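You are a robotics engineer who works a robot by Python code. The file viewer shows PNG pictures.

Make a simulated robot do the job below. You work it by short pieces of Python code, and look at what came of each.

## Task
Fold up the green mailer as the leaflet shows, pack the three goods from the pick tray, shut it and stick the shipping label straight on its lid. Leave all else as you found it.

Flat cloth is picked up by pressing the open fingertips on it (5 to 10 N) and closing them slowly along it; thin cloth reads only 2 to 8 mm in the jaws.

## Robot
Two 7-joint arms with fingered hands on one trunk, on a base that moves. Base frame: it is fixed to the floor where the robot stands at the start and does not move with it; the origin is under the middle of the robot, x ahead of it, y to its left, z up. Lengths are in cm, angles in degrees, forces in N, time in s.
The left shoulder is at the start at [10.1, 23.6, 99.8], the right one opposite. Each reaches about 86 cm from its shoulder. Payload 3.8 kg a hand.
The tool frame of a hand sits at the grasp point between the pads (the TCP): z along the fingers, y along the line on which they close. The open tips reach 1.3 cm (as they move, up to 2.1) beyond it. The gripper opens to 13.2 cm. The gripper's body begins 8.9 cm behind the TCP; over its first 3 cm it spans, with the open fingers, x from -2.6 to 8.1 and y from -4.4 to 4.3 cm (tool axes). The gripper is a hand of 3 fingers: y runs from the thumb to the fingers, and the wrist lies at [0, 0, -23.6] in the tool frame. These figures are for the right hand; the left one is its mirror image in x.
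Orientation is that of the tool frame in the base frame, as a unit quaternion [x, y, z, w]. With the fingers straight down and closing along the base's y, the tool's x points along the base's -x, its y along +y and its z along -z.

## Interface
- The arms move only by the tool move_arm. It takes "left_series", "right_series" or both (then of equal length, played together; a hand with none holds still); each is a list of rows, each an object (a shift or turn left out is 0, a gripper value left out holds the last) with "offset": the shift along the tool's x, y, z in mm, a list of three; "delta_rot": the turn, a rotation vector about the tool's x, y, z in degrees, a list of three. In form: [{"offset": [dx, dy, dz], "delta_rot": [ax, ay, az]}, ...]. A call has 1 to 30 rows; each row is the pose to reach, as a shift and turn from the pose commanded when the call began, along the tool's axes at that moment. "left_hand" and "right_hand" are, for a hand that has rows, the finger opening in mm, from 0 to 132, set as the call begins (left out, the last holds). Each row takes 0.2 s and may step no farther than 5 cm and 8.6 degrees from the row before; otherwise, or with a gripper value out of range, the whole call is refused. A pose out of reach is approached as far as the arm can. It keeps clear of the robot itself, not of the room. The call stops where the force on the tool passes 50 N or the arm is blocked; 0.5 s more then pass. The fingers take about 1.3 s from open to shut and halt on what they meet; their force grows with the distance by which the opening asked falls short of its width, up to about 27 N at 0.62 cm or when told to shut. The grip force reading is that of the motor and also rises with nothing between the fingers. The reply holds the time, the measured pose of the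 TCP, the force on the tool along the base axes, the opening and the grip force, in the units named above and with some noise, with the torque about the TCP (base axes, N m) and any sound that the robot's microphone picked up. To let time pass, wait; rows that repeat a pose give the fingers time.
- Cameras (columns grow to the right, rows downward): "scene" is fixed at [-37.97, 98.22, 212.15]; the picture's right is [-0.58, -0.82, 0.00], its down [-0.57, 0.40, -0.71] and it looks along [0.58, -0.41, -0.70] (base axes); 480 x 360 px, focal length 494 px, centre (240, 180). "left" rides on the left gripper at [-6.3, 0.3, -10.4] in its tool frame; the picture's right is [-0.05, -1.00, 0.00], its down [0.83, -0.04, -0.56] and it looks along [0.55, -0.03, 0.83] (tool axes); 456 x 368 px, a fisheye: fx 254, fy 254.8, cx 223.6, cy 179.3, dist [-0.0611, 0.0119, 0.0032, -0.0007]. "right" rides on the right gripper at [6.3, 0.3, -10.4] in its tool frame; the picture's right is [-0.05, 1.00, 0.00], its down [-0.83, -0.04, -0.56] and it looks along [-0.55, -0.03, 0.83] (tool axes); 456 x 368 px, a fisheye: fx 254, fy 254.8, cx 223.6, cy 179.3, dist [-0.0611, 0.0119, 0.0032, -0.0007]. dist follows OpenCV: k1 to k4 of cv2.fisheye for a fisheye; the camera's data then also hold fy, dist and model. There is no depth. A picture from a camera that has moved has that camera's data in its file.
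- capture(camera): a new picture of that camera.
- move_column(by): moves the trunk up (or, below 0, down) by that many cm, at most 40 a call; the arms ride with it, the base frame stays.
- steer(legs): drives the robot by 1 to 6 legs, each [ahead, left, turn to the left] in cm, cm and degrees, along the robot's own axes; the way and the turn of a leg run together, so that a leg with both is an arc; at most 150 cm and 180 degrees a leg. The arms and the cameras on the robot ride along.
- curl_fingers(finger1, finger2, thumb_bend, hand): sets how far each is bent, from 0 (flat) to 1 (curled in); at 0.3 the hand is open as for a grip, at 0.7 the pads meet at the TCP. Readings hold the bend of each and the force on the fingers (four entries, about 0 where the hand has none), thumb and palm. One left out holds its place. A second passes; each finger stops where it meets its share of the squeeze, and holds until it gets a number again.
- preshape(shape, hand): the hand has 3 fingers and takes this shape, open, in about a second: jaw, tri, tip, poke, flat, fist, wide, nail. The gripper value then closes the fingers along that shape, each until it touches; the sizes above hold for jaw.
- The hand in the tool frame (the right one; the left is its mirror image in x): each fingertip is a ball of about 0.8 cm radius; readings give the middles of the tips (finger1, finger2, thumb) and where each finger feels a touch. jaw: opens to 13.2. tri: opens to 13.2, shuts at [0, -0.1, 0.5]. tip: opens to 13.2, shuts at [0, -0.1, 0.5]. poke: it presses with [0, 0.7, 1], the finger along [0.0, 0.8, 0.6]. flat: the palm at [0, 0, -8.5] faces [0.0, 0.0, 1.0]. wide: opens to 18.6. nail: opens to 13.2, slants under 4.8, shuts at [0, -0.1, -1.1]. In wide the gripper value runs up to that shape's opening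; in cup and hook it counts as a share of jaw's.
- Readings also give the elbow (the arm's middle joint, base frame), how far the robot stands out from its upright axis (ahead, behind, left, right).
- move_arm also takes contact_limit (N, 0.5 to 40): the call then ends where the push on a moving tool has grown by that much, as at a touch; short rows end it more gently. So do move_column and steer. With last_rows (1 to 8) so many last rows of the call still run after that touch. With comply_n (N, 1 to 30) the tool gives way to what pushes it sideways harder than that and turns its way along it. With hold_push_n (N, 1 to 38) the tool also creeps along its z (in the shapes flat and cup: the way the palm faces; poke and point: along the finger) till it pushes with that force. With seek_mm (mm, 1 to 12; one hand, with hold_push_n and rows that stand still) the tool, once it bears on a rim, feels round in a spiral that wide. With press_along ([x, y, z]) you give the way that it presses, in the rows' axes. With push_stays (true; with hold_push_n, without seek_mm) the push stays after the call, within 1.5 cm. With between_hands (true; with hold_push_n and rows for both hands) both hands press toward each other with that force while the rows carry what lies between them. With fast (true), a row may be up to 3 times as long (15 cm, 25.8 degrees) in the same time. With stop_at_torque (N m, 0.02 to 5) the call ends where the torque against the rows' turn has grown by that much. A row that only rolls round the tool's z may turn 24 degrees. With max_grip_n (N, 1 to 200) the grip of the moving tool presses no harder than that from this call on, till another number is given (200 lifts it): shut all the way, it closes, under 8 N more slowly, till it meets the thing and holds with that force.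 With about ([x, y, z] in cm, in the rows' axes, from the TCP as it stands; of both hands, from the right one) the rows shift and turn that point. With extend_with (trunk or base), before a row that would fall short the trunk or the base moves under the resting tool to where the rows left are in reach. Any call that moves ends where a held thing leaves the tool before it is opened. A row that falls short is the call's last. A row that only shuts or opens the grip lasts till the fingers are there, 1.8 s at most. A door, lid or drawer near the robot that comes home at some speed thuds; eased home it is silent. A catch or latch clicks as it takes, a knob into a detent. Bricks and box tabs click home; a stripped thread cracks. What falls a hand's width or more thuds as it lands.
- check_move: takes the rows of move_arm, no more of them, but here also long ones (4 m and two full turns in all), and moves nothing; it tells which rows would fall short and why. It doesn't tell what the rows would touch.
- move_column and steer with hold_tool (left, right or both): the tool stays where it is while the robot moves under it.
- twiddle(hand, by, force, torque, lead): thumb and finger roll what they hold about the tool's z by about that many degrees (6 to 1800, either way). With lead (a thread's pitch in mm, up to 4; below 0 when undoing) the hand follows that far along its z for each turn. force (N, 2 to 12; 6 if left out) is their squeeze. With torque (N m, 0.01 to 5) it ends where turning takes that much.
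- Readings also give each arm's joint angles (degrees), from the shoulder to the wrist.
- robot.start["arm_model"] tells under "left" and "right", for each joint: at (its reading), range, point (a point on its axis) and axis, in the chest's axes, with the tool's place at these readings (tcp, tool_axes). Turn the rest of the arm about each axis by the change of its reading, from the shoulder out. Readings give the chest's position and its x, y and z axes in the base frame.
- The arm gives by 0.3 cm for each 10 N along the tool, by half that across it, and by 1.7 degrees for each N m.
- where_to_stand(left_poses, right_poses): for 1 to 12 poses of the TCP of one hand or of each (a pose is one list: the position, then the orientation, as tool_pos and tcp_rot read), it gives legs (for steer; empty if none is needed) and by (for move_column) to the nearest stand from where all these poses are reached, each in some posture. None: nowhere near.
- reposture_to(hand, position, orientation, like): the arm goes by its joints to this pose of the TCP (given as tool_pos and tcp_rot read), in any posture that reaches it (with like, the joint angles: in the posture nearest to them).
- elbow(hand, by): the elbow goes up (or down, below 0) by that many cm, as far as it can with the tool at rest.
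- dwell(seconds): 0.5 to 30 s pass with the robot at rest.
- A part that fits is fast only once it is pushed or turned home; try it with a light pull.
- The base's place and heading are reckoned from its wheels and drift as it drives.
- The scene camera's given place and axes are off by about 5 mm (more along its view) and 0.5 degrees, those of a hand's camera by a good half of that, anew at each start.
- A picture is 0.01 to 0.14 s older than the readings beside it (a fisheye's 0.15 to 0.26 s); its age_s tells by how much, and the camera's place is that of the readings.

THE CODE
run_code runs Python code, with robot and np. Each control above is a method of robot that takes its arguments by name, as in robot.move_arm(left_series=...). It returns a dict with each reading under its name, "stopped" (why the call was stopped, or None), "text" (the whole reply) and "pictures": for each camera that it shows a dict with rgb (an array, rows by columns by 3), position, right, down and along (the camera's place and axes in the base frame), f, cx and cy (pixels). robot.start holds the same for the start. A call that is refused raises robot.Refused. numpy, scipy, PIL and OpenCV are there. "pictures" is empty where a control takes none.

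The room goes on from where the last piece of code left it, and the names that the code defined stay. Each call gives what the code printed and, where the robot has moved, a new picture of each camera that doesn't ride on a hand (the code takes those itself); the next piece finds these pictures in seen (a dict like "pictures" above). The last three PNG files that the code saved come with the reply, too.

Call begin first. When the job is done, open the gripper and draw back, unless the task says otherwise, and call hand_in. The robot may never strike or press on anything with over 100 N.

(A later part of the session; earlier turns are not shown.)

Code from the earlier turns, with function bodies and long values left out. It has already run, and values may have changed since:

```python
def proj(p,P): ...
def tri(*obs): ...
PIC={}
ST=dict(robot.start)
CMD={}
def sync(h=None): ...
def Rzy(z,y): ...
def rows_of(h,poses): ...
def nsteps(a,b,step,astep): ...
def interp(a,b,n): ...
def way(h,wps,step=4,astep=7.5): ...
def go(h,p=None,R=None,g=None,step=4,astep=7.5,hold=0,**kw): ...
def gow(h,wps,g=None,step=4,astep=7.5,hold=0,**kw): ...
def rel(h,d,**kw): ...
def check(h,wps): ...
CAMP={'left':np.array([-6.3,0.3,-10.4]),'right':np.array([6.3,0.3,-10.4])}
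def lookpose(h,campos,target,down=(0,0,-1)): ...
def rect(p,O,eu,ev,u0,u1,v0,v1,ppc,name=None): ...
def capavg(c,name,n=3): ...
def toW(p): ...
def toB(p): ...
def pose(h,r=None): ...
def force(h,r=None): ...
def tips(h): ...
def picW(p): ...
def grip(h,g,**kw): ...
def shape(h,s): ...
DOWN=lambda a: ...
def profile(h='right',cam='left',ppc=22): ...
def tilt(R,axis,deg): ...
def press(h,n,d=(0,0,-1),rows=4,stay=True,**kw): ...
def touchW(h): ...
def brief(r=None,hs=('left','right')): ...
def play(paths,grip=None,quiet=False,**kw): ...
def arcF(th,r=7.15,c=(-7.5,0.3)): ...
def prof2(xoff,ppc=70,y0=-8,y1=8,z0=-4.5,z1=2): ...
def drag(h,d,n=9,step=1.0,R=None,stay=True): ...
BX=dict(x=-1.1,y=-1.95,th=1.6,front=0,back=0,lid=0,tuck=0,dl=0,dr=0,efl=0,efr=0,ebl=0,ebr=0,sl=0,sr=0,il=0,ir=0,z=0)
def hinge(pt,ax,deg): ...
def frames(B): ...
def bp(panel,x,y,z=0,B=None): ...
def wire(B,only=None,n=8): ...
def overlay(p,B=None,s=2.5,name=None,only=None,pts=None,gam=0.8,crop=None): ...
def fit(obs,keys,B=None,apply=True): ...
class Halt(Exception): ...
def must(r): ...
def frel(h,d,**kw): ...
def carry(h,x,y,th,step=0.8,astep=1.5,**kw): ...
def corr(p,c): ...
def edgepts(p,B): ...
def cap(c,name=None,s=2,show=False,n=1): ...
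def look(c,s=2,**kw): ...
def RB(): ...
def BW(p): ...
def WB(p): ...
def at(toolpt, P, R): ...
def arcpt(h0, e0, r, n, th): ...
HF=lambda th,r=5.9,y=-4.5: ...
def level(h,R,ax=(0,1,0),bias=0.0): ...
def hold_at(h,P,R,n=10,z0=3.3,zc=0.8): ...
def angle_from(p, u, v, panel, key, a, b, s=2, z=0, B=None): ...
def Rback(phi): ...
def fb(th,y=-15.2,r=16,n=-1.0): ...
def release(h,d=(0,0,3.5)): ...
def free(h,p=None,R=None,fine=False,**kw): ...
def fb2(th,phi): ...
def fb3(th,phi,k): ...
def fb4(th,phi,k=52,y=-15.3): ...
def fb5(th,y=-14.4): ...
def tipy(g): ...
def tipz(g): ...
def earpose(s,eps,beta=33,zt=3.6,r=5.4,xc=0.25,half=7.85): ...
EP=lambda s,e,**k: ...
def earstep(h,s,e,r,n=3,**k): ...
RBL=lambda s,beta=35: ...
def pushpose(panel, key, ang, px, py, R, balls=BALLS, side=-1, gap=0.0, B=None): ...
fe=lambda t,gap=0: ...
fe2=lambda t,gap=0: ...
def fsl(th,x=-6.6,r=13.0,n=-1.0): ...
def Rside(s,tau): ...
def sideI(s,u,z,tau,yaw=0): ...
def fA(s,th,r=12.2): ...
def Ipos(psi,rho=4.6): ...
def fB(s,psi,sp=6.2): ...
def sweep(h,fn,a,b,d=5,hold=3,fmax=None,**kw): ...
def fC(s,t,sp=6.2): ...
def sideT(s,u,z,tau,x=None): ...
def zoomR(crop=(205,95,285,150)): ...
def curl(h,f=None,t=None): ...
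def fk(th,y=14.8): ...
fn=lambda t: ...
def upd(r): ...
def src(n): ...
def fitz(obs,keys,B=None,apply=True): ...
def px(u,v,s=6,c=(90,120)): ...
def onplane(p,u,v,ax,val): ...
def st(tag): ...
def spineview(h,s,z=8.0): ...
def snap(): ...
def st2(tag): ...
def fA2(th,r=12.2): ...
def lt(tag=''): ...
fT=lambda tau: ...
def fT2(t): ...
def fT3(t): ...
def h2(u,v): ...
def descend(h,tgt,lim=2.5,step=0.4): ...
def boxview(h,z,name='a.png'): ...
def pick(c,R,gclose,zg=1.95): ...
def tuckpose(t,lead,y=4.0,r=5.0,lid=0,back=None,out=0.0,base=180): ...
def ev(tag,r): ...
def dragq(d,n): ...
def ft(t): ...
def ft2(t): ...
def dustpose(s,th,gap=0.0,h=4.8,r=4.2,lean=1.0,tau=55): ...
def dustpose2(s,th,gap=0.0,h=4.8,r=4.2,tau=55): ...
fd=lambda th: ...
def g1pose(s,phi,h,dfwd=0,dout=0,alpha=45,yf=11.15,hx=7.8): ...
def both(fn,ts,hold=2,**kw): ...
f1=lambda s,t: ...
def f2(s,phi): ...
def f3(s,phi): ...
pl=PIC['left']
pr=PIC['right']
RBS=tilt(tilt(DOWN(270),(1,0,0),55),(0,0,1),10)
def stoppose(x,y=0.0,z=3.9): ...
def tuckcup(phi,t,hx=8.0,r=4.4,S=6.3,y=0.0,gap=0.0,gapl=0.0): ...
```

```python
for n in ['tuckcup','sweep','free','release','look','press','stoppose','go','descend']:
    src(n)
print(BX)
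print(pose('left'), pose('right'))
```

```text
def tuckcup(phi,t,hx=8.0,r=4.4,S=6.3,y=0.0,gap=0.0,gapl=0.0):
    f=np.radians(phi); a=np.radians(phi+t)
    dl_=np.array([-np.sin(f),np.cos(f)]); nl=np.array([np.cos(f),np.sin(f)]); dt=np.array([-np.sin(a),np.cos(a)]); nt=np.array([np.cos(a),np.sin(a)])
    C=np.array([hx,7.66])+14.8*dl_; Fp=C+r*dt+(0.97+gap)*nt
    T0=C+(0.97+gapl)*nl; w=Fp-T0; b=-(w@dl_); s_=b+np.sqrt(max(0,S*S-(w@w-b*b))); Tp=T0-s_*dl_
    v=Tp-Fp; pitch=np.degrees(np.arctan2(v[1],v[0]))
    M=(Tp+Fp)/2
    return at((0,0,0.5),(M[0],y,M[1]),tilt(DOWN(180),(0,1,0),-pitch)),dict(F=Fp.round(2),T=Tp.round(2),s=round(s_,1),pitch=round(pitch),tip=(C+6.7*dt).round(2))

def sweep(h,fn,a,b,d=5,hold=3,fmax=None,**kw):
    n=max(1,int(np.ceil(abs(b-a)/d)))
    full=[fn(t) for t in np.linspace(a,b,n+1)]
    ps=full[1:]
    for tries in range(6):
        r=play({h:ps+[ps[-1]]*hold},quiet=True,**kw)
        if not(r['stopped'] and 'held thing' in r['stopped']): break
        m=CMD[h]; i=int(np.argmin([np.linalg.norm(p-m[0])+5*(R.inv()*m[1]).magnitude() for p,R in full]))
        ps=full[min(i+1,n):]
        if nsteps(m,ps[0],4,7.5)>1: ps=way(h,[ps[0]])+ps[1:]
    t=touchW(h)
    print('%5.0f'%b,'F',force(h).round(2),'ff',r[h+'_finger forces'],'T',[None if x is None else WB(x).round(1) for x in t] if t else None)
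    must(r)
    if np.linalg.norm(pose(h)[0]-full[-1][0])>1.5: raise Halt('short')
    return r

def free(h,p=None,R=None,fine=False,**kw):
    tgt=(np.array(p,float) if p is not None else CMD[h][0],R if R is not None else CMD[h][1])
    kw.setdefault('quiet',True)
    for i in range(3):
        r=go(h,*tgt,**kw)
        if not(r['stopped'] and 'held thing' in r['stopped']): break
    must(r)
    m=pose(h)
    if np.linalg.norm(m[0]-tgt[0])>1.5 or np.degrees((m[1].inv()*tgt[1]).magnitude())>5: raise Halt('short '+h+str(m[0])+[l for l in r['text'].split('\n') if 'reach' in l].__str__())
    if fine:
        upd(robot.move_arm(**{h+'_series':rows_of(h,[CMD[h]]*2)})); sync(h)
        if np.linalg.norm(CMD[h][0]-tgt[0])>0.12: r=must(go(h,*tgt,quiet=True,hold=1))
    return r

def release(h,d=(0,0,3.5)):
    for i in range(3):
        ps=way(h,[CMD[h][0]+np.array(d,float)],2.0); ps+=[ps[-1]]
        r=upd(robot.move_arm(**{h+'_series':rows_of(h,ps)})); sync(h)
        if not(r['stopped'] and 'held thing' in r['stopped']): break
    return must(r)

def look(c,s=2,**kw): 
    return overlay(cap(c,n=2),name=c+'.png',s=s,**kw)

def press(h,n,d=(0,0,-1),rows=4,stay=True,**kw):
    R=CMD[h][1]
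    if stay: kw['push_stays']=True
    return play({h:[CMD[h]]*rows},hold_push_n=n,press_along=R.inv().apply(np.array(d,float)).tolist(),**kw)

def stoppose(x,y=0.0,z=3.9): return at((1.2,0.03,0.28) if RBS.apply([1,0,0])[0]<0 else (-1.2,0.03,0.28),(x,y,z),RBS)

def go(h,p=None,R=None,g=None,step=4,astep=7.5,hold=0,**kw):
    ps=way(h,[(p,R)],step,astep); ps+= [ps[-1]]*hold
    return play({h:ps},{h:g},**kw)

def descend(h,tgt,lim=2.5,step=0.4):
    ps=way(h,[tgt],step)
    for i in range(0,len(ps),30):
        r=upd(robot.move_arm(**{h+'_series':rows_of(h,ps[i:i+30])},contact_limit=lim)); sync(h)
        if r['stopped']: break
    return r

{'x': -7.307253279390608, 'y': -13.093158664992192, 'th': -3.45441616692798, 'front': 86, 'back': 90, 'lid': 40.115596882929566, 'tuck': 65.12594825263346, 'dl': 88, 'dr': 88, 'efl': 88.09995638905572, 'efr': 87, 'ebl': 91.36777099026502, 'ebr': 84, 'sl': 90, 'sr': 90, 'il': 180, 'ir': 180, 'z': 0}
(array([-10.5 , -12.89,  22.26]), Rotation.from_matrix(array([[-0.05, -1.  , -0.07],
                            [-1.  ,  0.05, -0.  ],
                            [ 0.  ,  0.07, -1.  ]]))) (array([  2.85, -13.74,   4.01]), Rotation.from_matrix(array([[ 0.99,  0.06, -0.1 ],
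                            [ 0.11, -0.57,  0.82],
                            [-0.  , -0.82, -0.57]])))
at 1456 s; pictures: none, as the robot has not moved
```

```python
for ph,t,hx in [(40,65,7.7),(48,62,7.8),(56,62,7.9),(60,65,8.0),(60,80,8.0),(60,100,8.0),(68,100,8.0)]:
    print(ph,t,tuckcup(ph,t,hx=hx)[1])
free('left',*tuckcup(40,65,hx=7.7)[0],step=1)
print(force('left'),touchW('left'))
r=sweep('left',lambda p: tuckcup(p,65-3*(p-40)/16,hx=7.7+0.2*(p-40)/16)[0],40,56,d=2)
BX['lid']=56;BX['tuck']=62
look('left'); look('scene')
```

```text
40 65 {'F': array([-6.31, 18.8 ]), 'T': array([-0.03, 18.38]), 's': np.float64(1.6), 'pitch': -4, 'tip': array([-8.28, 17.26])}
48 62 {'F': array([-7.66, 16.97]), 'T': array([-1.37, 17.22]), 's': np.float64(1.6), 'pitch': 2, 'tip': array([-9.49, 15.27])}
56 62 {'F': array([-8.71, 14.73]), 'T': array([-2.51, 15.85]), 's': np.float64(1.6), 'pitch': 10, 'tip': array([-10.29,  12.79])}
60 65 {'F': array([-8.98, 13.33]), 'T': array([-2.93, 15.09]), 's': np.float64(1.6), 'pitch': 16, 'tip': array([-10.31,  11.22])}
60 80 {'F': array([-8.39, 12.31]), 'T': array([-2.66, 14.93]), 's': np.float64(1.9), 'pitch': 25, 'tip': array([-9.12,  9.93])}
60 100 {'F': array([-7.23, 11.26]), 'T': array([-1.79, 14.43]), 's': np.float64(2.9), 'pitch': 30, 'tip': array([-7.11,  8.76])}
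68 100 {'F': array([-7.59,  9.1 ]), 'T': array([-2.64, 13.01]), 's': np.float64(2.9), 'pitch': 38, 'tip': array([-7.12,  6.65])}
[ 0.6  -0.08  0.7 ] [None, None, array([ -7.85, -13.06,  18.15])]
   56 F [0.3  0.86 2.32] ff [0.0, 0.0, 0.0, 0.1, 2.1, 0.0] T [None, None, array([-2.9, -0. , 15.5])]
at 1459 s; pictures: scene, left.png, scene.png
```

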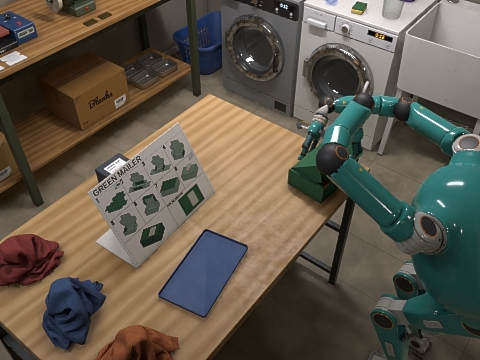

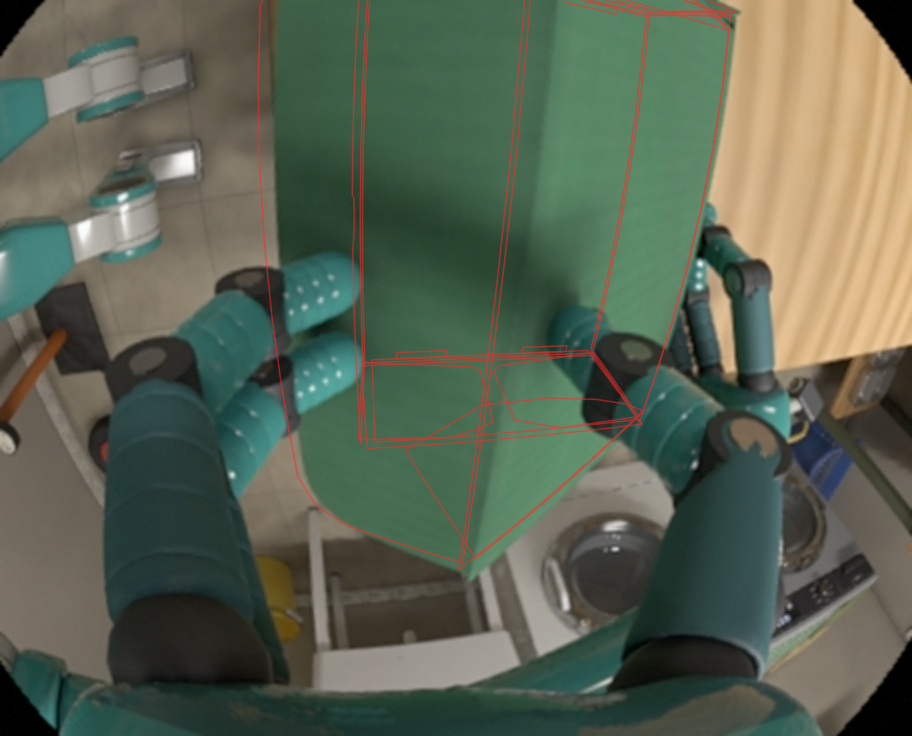

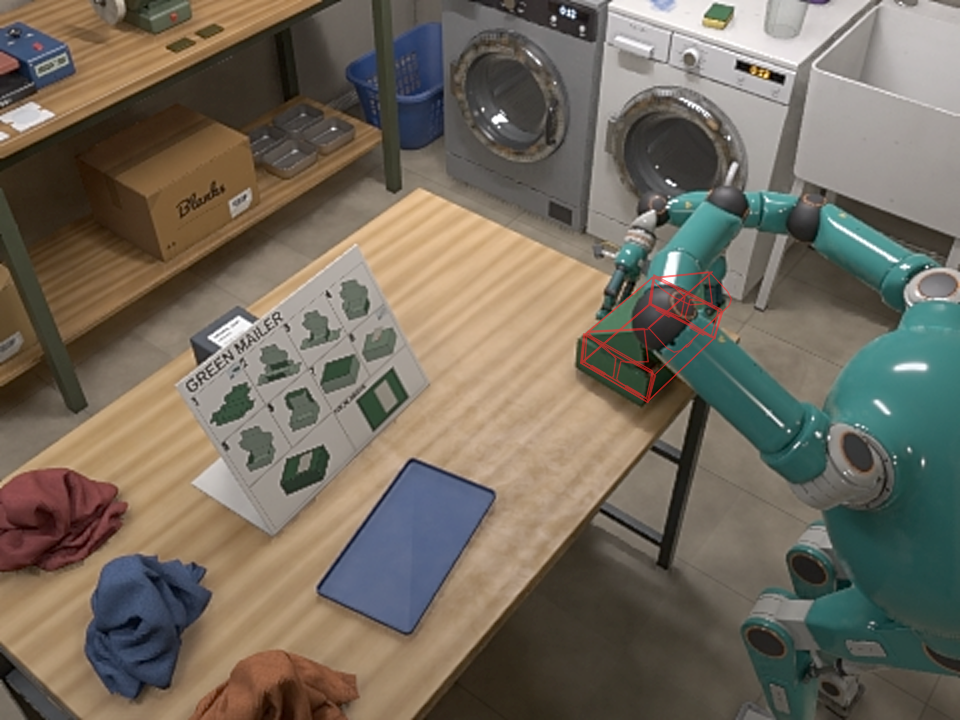

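```python
r=sweep('left',lambda s: tuckcup(56+3*s/100,62+6*s/100,hx=7.9+0.2*s/100)[0],0,100,d=34)
r=sweep('left',lambda t: tuckcup(59,t,hx=8.1)[0],68,84,d=3)
BX['lid']=59;BX['tuck']=84
print(force('right'),touchW('right'))
look('left')
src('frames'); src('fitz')
```

```text
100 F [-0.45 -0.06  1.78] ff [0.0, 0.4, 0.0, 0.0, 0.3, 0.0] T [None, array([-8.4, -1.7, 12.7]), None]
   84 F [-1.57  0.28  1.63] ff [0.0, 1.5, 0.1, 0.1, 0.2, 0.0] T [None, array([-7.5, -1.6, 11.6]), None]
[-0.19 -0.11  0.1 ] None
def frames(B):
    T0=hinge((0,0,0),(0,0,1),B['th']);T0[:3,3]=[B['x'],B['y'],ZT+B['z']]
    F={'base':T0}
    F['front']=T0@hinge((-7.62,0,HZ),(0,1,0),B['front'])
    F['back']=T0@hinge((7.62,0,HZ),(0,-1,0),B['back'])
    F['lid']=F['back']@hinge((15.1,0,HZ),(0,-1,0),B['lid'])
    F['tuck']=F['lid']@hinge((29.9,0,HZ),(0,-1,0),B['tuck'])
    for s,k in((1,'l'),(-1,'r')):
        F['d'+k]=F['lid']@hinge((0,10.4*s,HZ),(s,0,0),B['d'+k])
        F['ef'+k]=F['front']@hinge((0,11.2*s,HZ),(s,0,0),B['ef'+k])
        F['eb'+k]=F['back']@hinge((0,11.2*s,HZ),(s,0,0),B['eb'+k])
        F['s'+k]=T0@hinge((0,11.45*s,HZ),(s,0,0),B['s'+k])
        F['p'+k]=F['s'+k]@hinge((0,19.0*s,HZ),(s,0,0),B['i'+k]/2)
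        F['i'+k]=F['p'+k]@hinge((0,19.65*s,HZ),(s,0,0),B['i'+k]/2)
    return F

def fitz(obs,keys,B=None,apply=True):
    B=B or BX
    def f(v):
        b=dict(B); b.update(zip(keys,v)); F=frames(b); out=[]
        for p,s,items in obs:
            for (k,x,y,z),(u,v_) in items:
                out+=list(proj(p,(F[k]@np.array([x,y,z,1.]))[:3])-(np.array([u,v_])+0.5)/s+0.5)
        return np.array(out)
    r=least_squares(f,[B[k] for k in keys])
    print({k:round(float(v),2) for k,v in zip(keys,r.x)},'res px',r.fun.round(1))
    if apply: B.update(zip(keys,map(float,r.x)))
at 1462 s; pictures: scene, left.png
```

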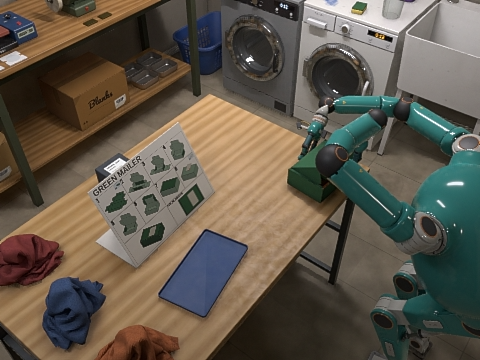

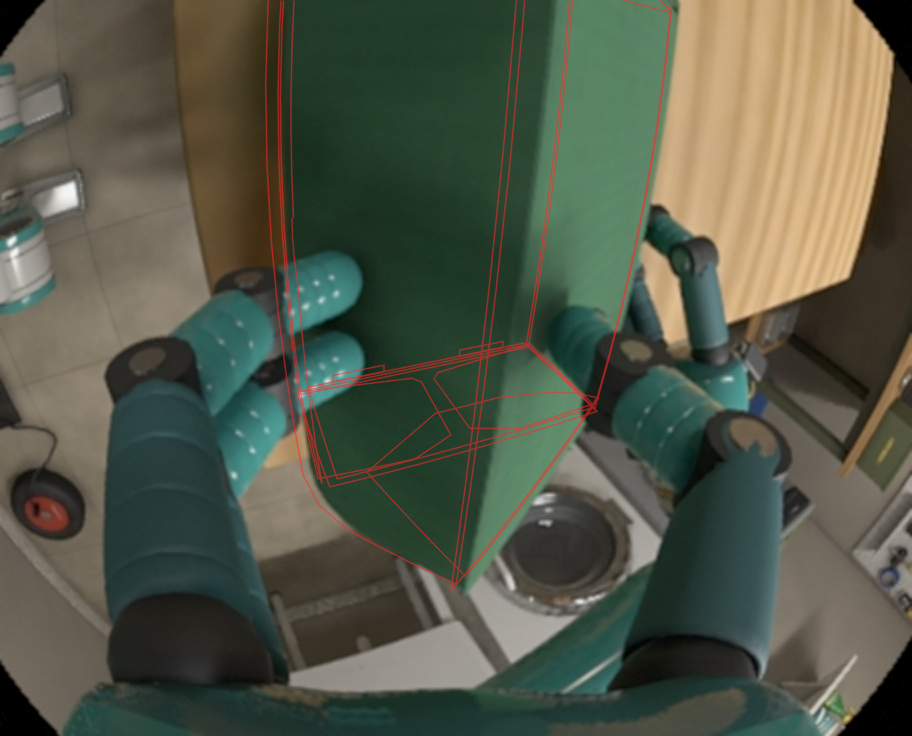

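```python
r=sweep('left',lambda t: tuckcup(59,t,hx=8.1)[0],84,93,d=3)
r=sweep('left',lambda t: tuckcup(59,t,hx=8.1)[0],93,100,d=3)
BX['lid']=59;BX['tuck']=100
print(force('right'),touchW('right'))
look('left',gam=0.7)
overlay(PIC['left'],s=2,name='l2.png',only=[],gam=0.6)
```

```text
93 F [-1.95  0.68  1.69] ff [0.1, 2.5, 0.0, 0.0, 0.0, 0.0] T [None, array([-7.2, -1.6, 11.3]), None]
  100 F [-2.36 -0.22  1.96] ff [0.5, 2.6, 0.1, 0.1, 0.1, 0.0] T [array([-6.5,  1.2, 11.5]), array([-6.7, -1.4, 11.1]), None]
[ 0.9  -0.19  0.01] None
at 1465 s; pictures: scene, left.png, l2.png
```

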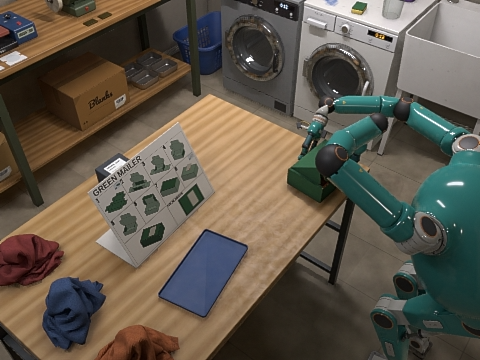

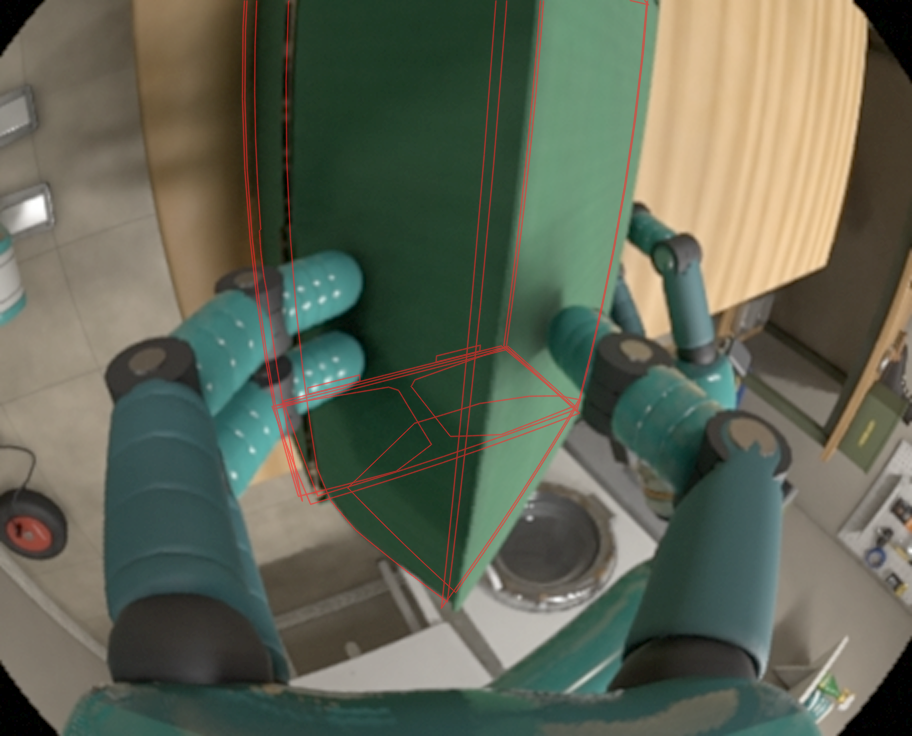

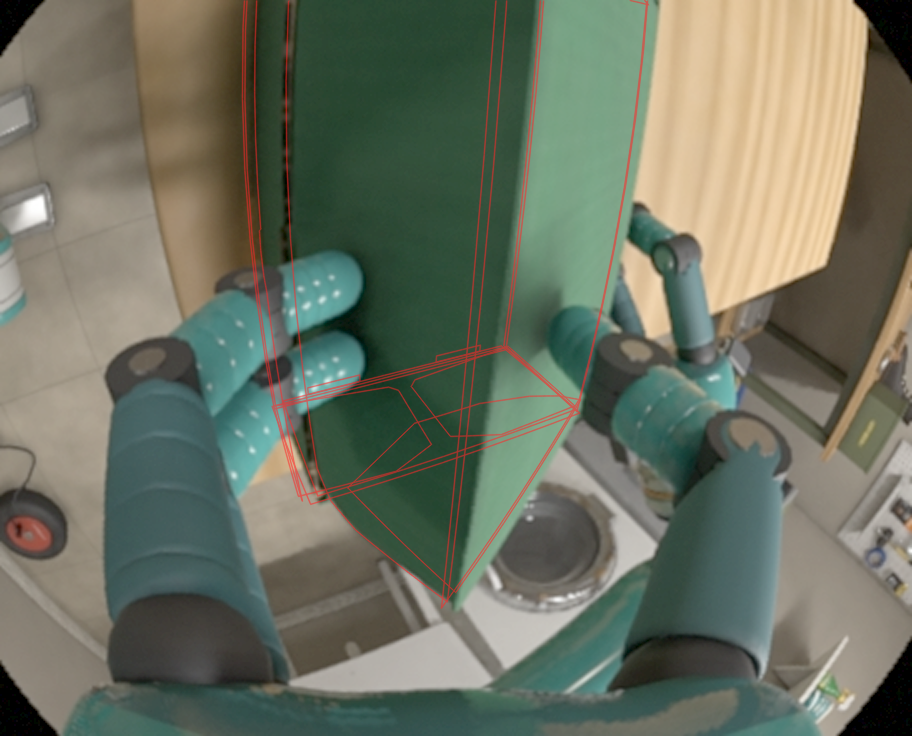

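```python
from PIL import Image
p=PIC['left']
print(p.keys())
print(WB(p['P']) if 'P' in p else None)
im=p['rgb'][0:290,90:230].astype(float)/255
Image.fromarray((np.clip(im**0.55*1.1,0,1)*255).astype(np.uint8)).resize((140*4,290*4),Image.BICUBIC).save('c.png')
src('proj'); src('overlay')
```

```text
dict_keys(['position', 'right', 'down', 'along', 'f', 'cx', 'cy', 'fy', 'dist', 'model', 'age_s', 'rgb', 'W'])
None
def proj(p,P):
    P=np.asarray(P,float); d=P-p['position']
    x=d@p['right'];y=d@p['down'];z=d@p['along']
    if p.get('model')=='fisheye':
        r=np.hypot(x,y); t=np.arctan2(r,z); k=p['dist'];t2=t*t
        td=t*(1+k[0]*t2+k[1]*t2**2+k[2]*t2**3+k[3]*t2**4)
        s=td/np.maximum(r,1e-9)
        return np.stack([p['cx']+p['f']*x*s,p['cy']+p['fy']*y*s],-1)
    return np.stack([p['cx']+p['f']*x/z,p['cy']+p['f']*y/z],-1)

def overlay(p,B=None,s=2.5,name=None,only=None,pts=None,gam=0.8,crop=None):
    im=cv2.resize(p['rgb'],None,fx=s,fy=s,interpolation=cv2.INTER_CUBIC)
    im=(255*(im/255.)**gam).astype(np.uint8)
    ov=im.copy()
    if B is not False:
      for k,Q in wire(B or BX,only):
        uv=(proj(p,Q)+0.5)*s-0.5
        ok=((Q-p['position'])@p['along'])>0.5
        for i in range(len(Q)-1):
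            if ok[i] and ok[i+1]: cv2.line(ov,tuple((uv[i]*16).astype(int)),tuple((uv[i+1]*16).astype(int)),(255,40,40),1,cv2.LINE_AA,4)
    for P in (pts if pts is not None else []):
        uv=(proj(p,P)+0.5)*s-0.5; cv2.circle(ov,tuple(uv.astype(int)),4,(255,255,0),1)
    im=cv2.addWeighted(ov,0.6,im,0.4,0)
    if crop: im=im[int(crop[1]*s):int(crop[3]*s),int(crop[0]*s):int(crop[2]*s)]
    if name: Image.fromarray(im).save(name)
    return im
at 1465 s; pictures: c.png
```

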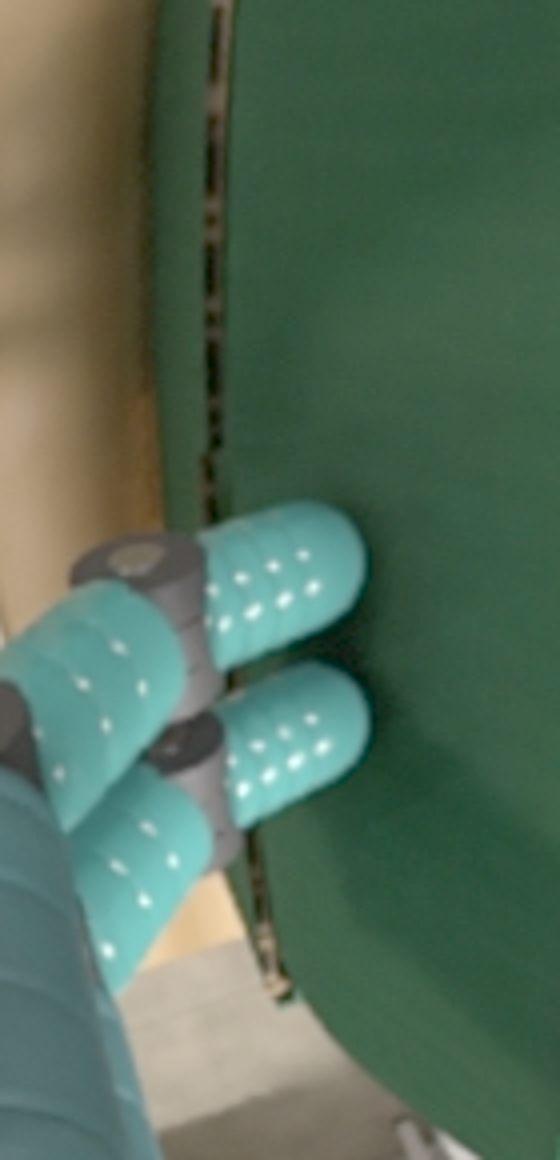

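```python
print('cam',WB(p['position']))
F=frames(BX)
for nm,P in [('fronttop out',BW((-8.3,5,7.53))),('fronttop in',BW((-8.0,5,7.53))),('front bot',BW((-7.77,5,0))),('tip model',BW((-7.0,5,9.0))),('tip model',BW((-6.5,5,9.0))),('tip model',BW((-7.5,5,9.0))),('crease',BW((-4.6,5,15.4)))]:
    print(nm,(proj(p,P)+0.5)*2-0.5, ((proj(p,P)-[90,0])+0.5)*4)
print([WB(t) for t in tips('left')])
print(tuckcup(59,100,hx=8.1)[1])
for k,pt in [('tuck',(36.6,5,0)),('tuck',(29.9,5,0)),('front',(-15.1,5,0))]:
    P=(F[k]@np.array([*pt,1.]))[:3]; print(k,WB(P),(proj(p,P)+0.5)*2-0.5)
```

```text
cam [-9.96  5.99 22.57]
fronttop out [244.78 106.23] [130.56 213.45]
fronttop in [254.81 104.93] [150.62 210.85]
front bot [237.84  96.39] [116.69 193.78]
tip model [298.52 103.61] [238.05 208.22]
tip model [316.52 102.07] [274.03 205.15]
tip model [280.31 105.42] [201.63 211.84]
crease [518.55 127.11] [678.1  255.22]
[array([-7.14,  1.24, 11.86]), array([-7.21, -1.15, 11.79]), array([-1.76,  0.07, 14.93])]
{'F': array([-7.07, 11.52]), 'T': array([-1.57, 14.6 ]), 's': np.float64(2.9), 'pitch': 29, 'tip': array([-6.99,  9.03])}
tuck [-7.36  5.    8.98] [285.5  104.84]
tuck [-4.95  5.   15.24] [496.53 125.16]
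front [-8.02  5.    7.65] [254.6  105.21]
at 1465 s; pictures: none, as the robot has not moved
```

```python
ps=cap('scene',n=4)
overlay(ps,B=False,s=8,name='s.png',crop=(275,120,365,210),gam=0.6)
pr=cap('right',n=2)
overlay(pr,s=2,name='r.png',gam=0.7)
overlay(PIC['left'],B=False,s=4,name='c.png',crop=(120,140,340,320),gam=0.55)
```

```text
at 1465 s; pictures: s.png, r.png, c.png
```

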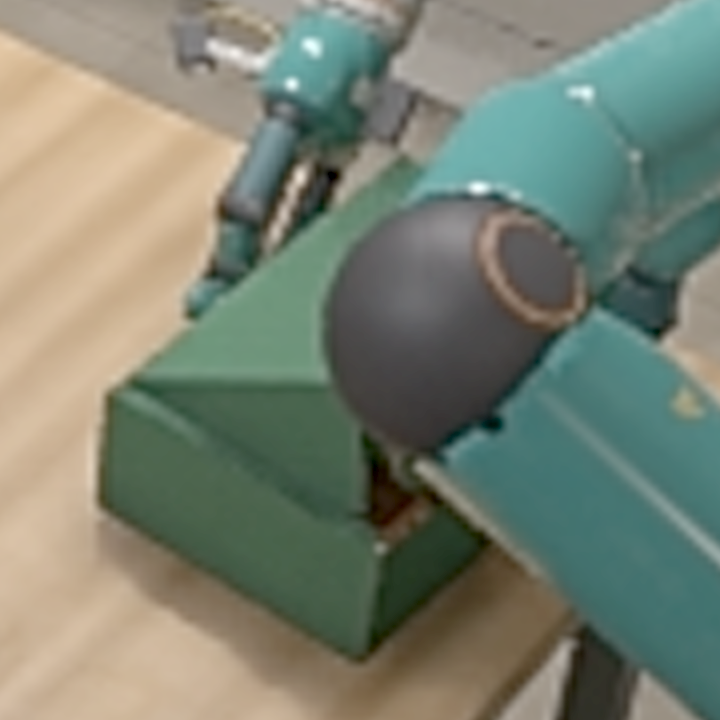

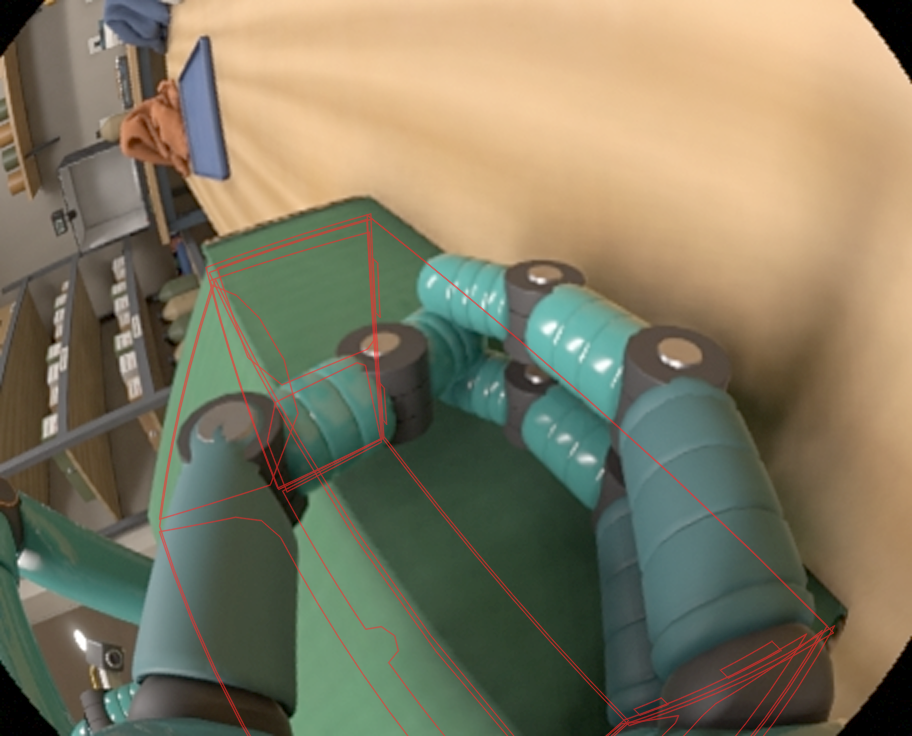

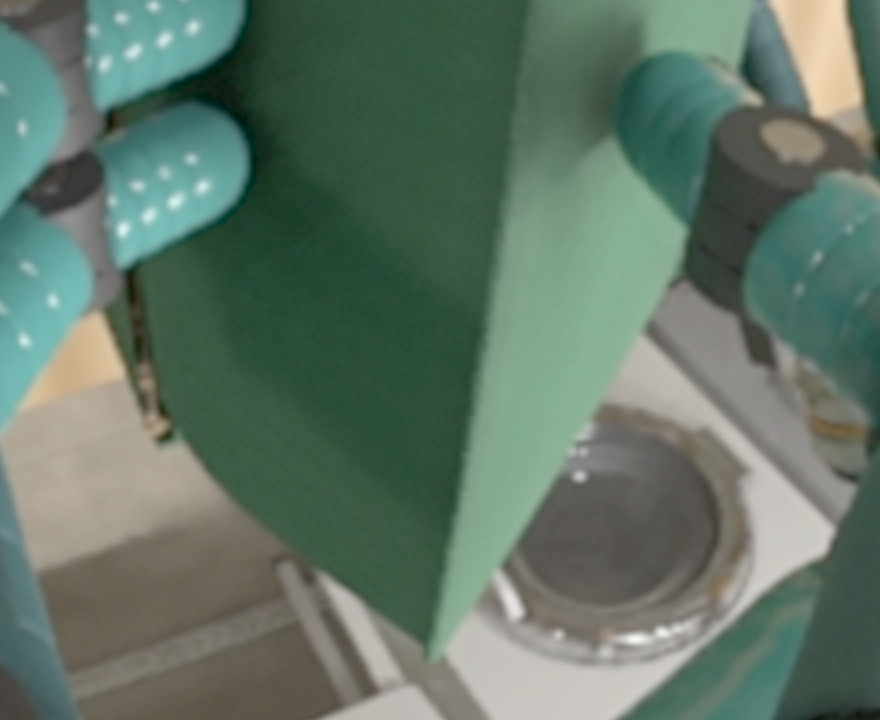

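```python
obs=[(pr,2,[(('back',7.62,11.45,0),(367,196)),(('back',15.1,11.45,0),(203,245)),(('back',7.62,-11.45,0),(848,612))]),
     (PIC['left'],2,[(('front',-15.1,-11.45,0.15),(320,499)),(('lid',29.9,-10.4,0),(457,610))])]
B=dict(BX); fitz(obs,['x','y','th','front','lid'],B=B)
overlay(PIC['left'],B=B,s=2,name='l.png',gam=0.7)
overlay(pr,B=B,s=2,name='r.png',gam=0.7)
overlay(ps,B=B,s=8,name='s.png',crop=(275,120,365,210),gam=0.6)
```

```text
{'x': -6.49, 'y': -12.98, 'th': -4.02, 'front': 85.82, 'lid': 58.43} res px [ 0.3  0.6 -0.3  1.9 -0.7  3.2 -0.1 -0.5  2.6 -5.3]
at 1465 s; pictures: l.png, r.png, s.png
```

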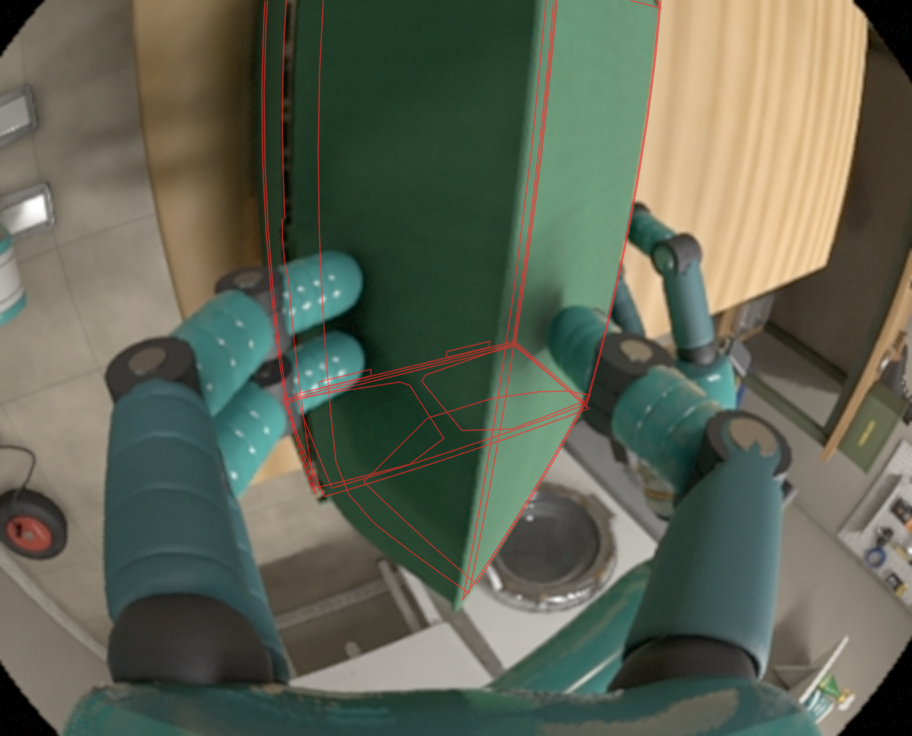

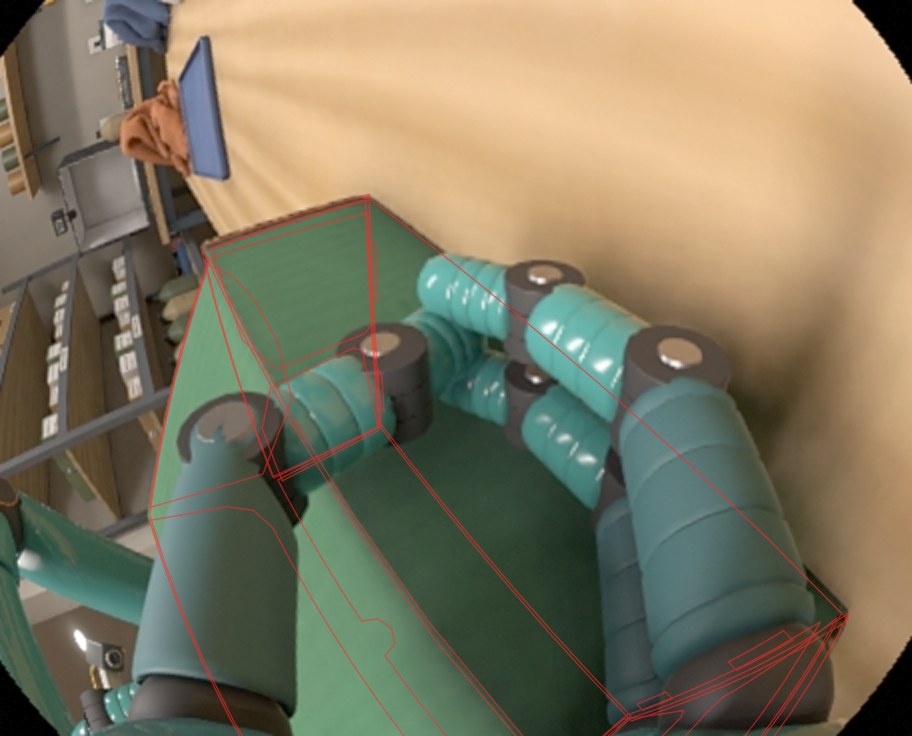

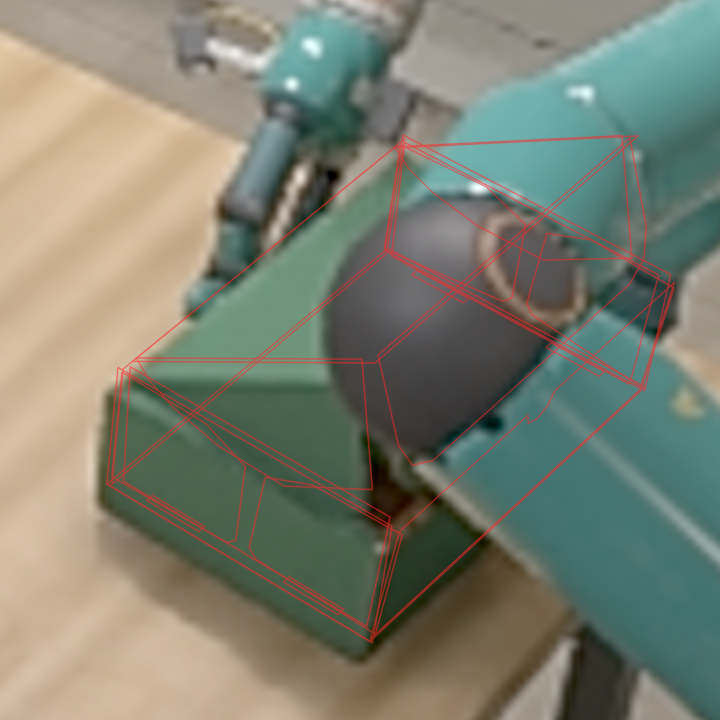

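```python
BX.update(x=-6.55,y=-13.0,th=-3.8,front=89,lid=59)
print(WB(pose('left')[0]))
free('left',*tuckcup(59.5,100,hx=7.62)[0],step=0.2,hold=2)
print(force('left'),force('right'),[WB(t).round(2) for t in tips('left')])
r=sweep('left',lambda s: tuckcup(59.5+2*s/100,100+3*s/100,hx=7.62)[0],0,100,d=34)
print(tuckcup(61.5,103,hx=7.62)[1],[WB(t).round(2) for t in tips('left')],force('right'))
BX.update(lid=61.5,tuck=103)
look('left',gam=0.7)
overlay(PIC['left'],B=False,s=4,name='c.png',crop=(90,0,230,290),gam=0.55)
```

```text
[-5.44 -0.14 13.75]
[-3.22 -1.47  1.28] [ 1.81  0.26 -0.07] [array([-7.75,  1.13, 11.69]), array([-7.8 , -1.26, 11.63]), array([-2.39, -0.  , 14.81])]
  100 F [-2.88 -0.1   2.09] ff [0.3, 2.5, 0.1, 0.1, 0.0, 0.0] T [array([-6.8,  0.9, 10.7]), array([-6.8, -1.5, 10.5]), None]
{'F': array([-7.5 , 10.74]), 'T': array([-2.15, 14.07]), 's': np.float64(3.2), 'pitch': 32, 'tip': array([-7.18,  8.27])} [array([-7.49,  1.12, 11.04]), array([-7.55, -1.27, 10.96]), array([-2.25, -0.04, 14.34])] [ 2.62  0.27 -0.22]
at 1467 s; pictures: scene, left.png, c.png
```

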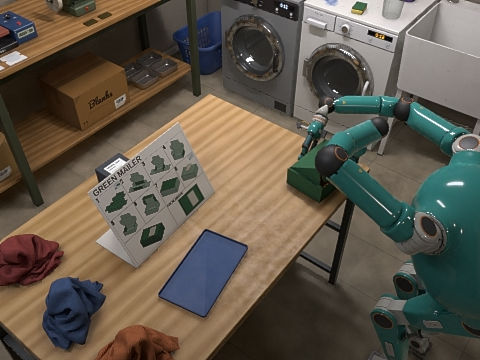

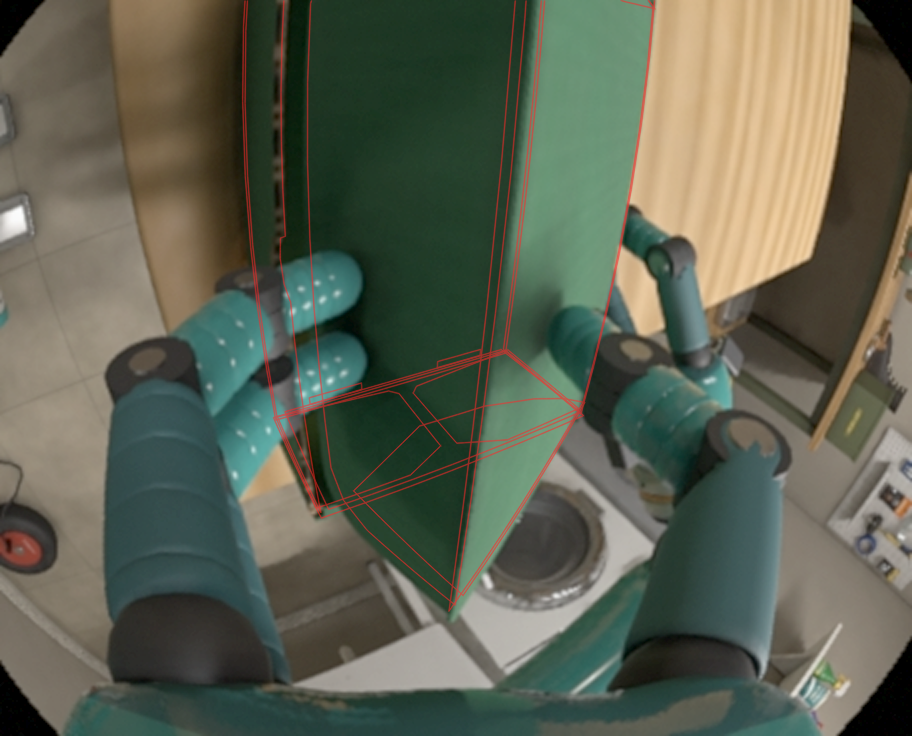

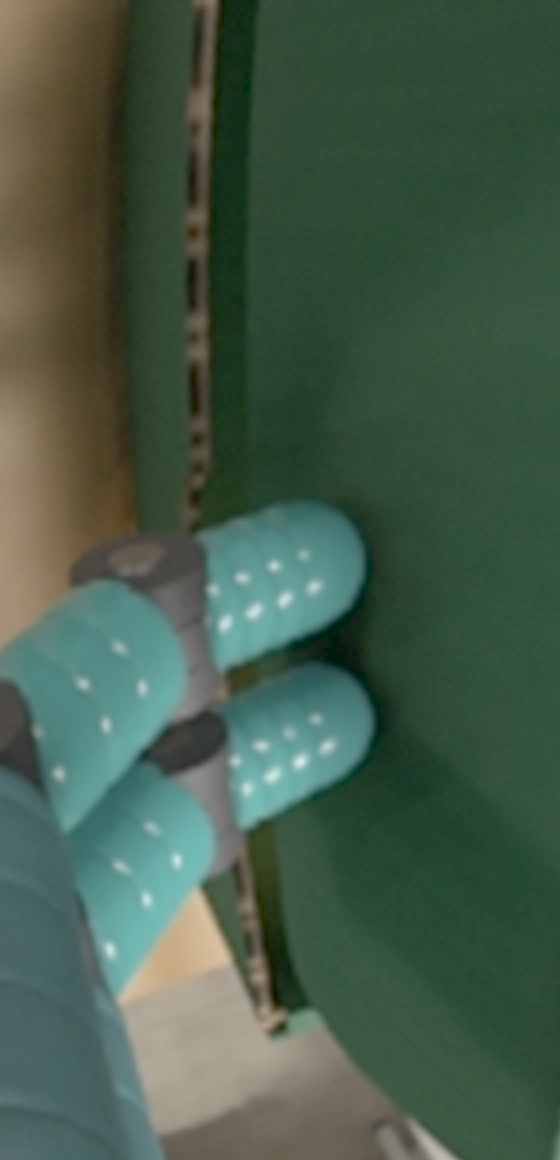

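```python
r=sweep('left',lambda p: tuckcup(p,103,hx=7.62)[0],61.5,65.5,d=1)
r=sweep('left',lambda p: tuckcup(p,103-(p-65.5)*0.8,hx=7.62)[0],65.5,69,d=1)
print(tuckcup(69,100.2,hx=7.62)[1],[WB(t).round(2) for t in tips('left')],force('right'))
BX.update(lid=69,tuck=100)
look('left',gam=0.7)
overlay(PIC['left'],B=False,s=4,name='c.png',crop=(90,0,230,290),gam=0.55)
```

```text
66 F [-1.9  -0.04  1.88] ff [0.4, 1.7, 0.0, 0.0, 0.5, 0.0] T [array([-7. ,  1.1,  9.8]), array([-7.1, -1.1,  9.6]), array([-3.1,  0.1, 12.9])]
   69 F [-1.4  -0.03  1.71] ff [0.5, 2.1, 0.0, 0.0, 1.2, 0.0] T [array([-7.2,  1.1,  8.8]), array([-7.3, -1.3,  8.5]), array([-3.4, -0. , 12.3])]
{'F': array([-7.97,  8.82]), 'T': array([-3.1 , 12.81]), 's': np.float64(2.9), 'pitch': 39, 'tip': array([-7.45,  6.38])} [array([-7.94,  1.21,  9.  ]), array([-7.9 , -1.16,  8.89]), array([-3.18,  0.02, 12.95])] [ 1.92 -0.16  0.03]
at 1471 s; pictures: scene, left.png, c.png
```

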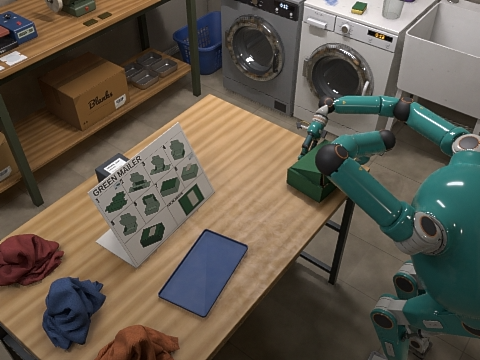

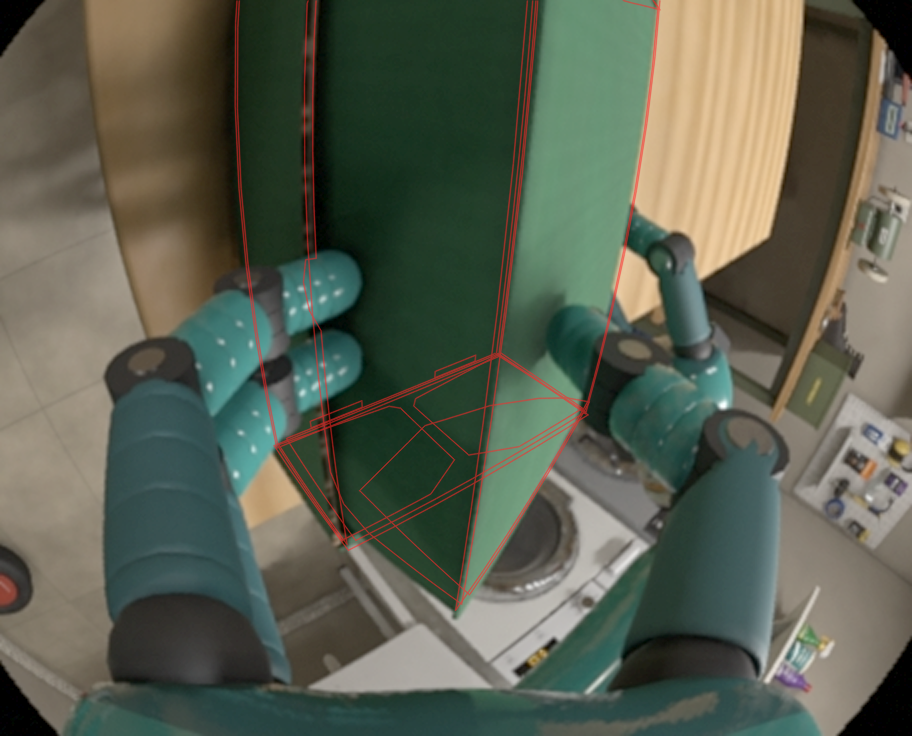

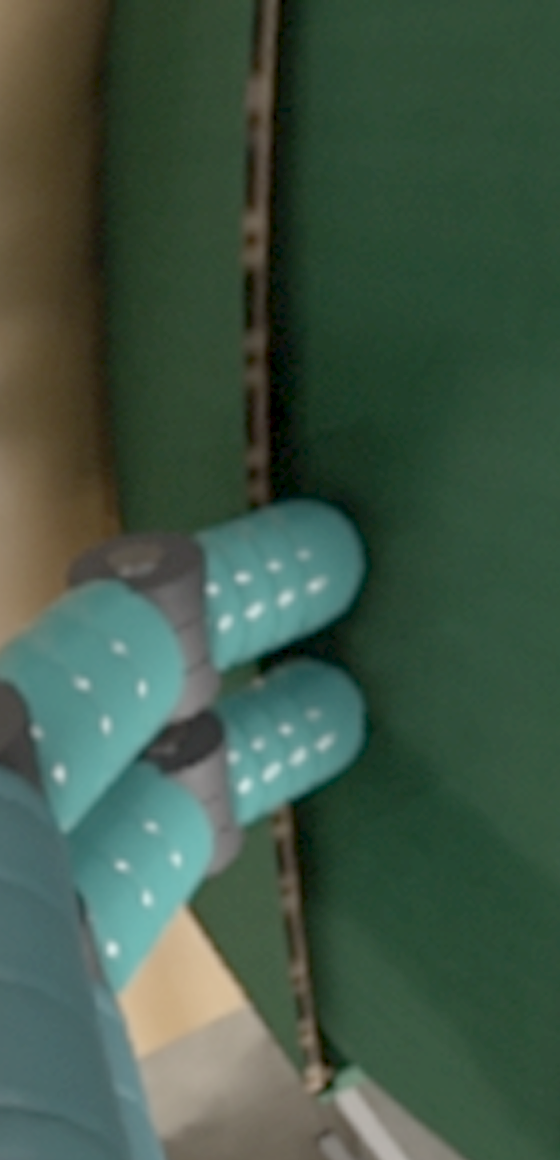

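```python
def lidthumb(phi,pitch,s=2.9,hx=7.62,y=0.0,S=6.3):
    f=np.radians(phi); dl_=np.array([-np.sin(f),np.cos(f)]); nl=np.array([np.cos(f),np.sin(f)])
    T=np.array([hx,7.66])+(14.8-s)*dl_+0.97*nl
    M=T-S/2*np.array([np.cos(np.radians(pitch)),np.sin(np.radians(pitch))])
    return at((0,0,0.5),(M[0],y,M[1]),tilt(DOWN(180),(0,1,0),-pitch))
print(lidthumb(69,39)[0],CMD['left'][0])
r=sweep('left',lambda s: lidthumb(69+3*s/100,39-20*s/100),0,100,d=15)
r=sweep('left',lambda s: lidthumb(72+8*s/100,19-14*s/100),0,100,d=15)
BX.update(lid=80,tuck=95)
print([WB(t).round(2) for t in tips('left')],force('right'))
look('left',gam=0.7)
```

```text
[-12.44 -12.61  11.24] [-12.39 -12.61  11.21]
  100 F [1.38 0.18 2.25] ff [0.1, 0.1, 0.0, 0.1, 2.7, 0.0] T [None, None, array([-3.6, -0.2, 11.9])]
  100 F [ 1.03 -0.67  1.9 ] ff [0.0, 0.0, 0.1, 0.0, 2.3, 0.0] T [None, None, array([-3.6,  0.1, 10. ])]
[array([-10.06,   1.07,  10.33]), array([-10.07,  -1.37,  10.37]), array([-3.9 , -0.09, 10.99])] [ 0.02 -0.05 -0.16]
at 1475 s; pictures: scene, left.png
```

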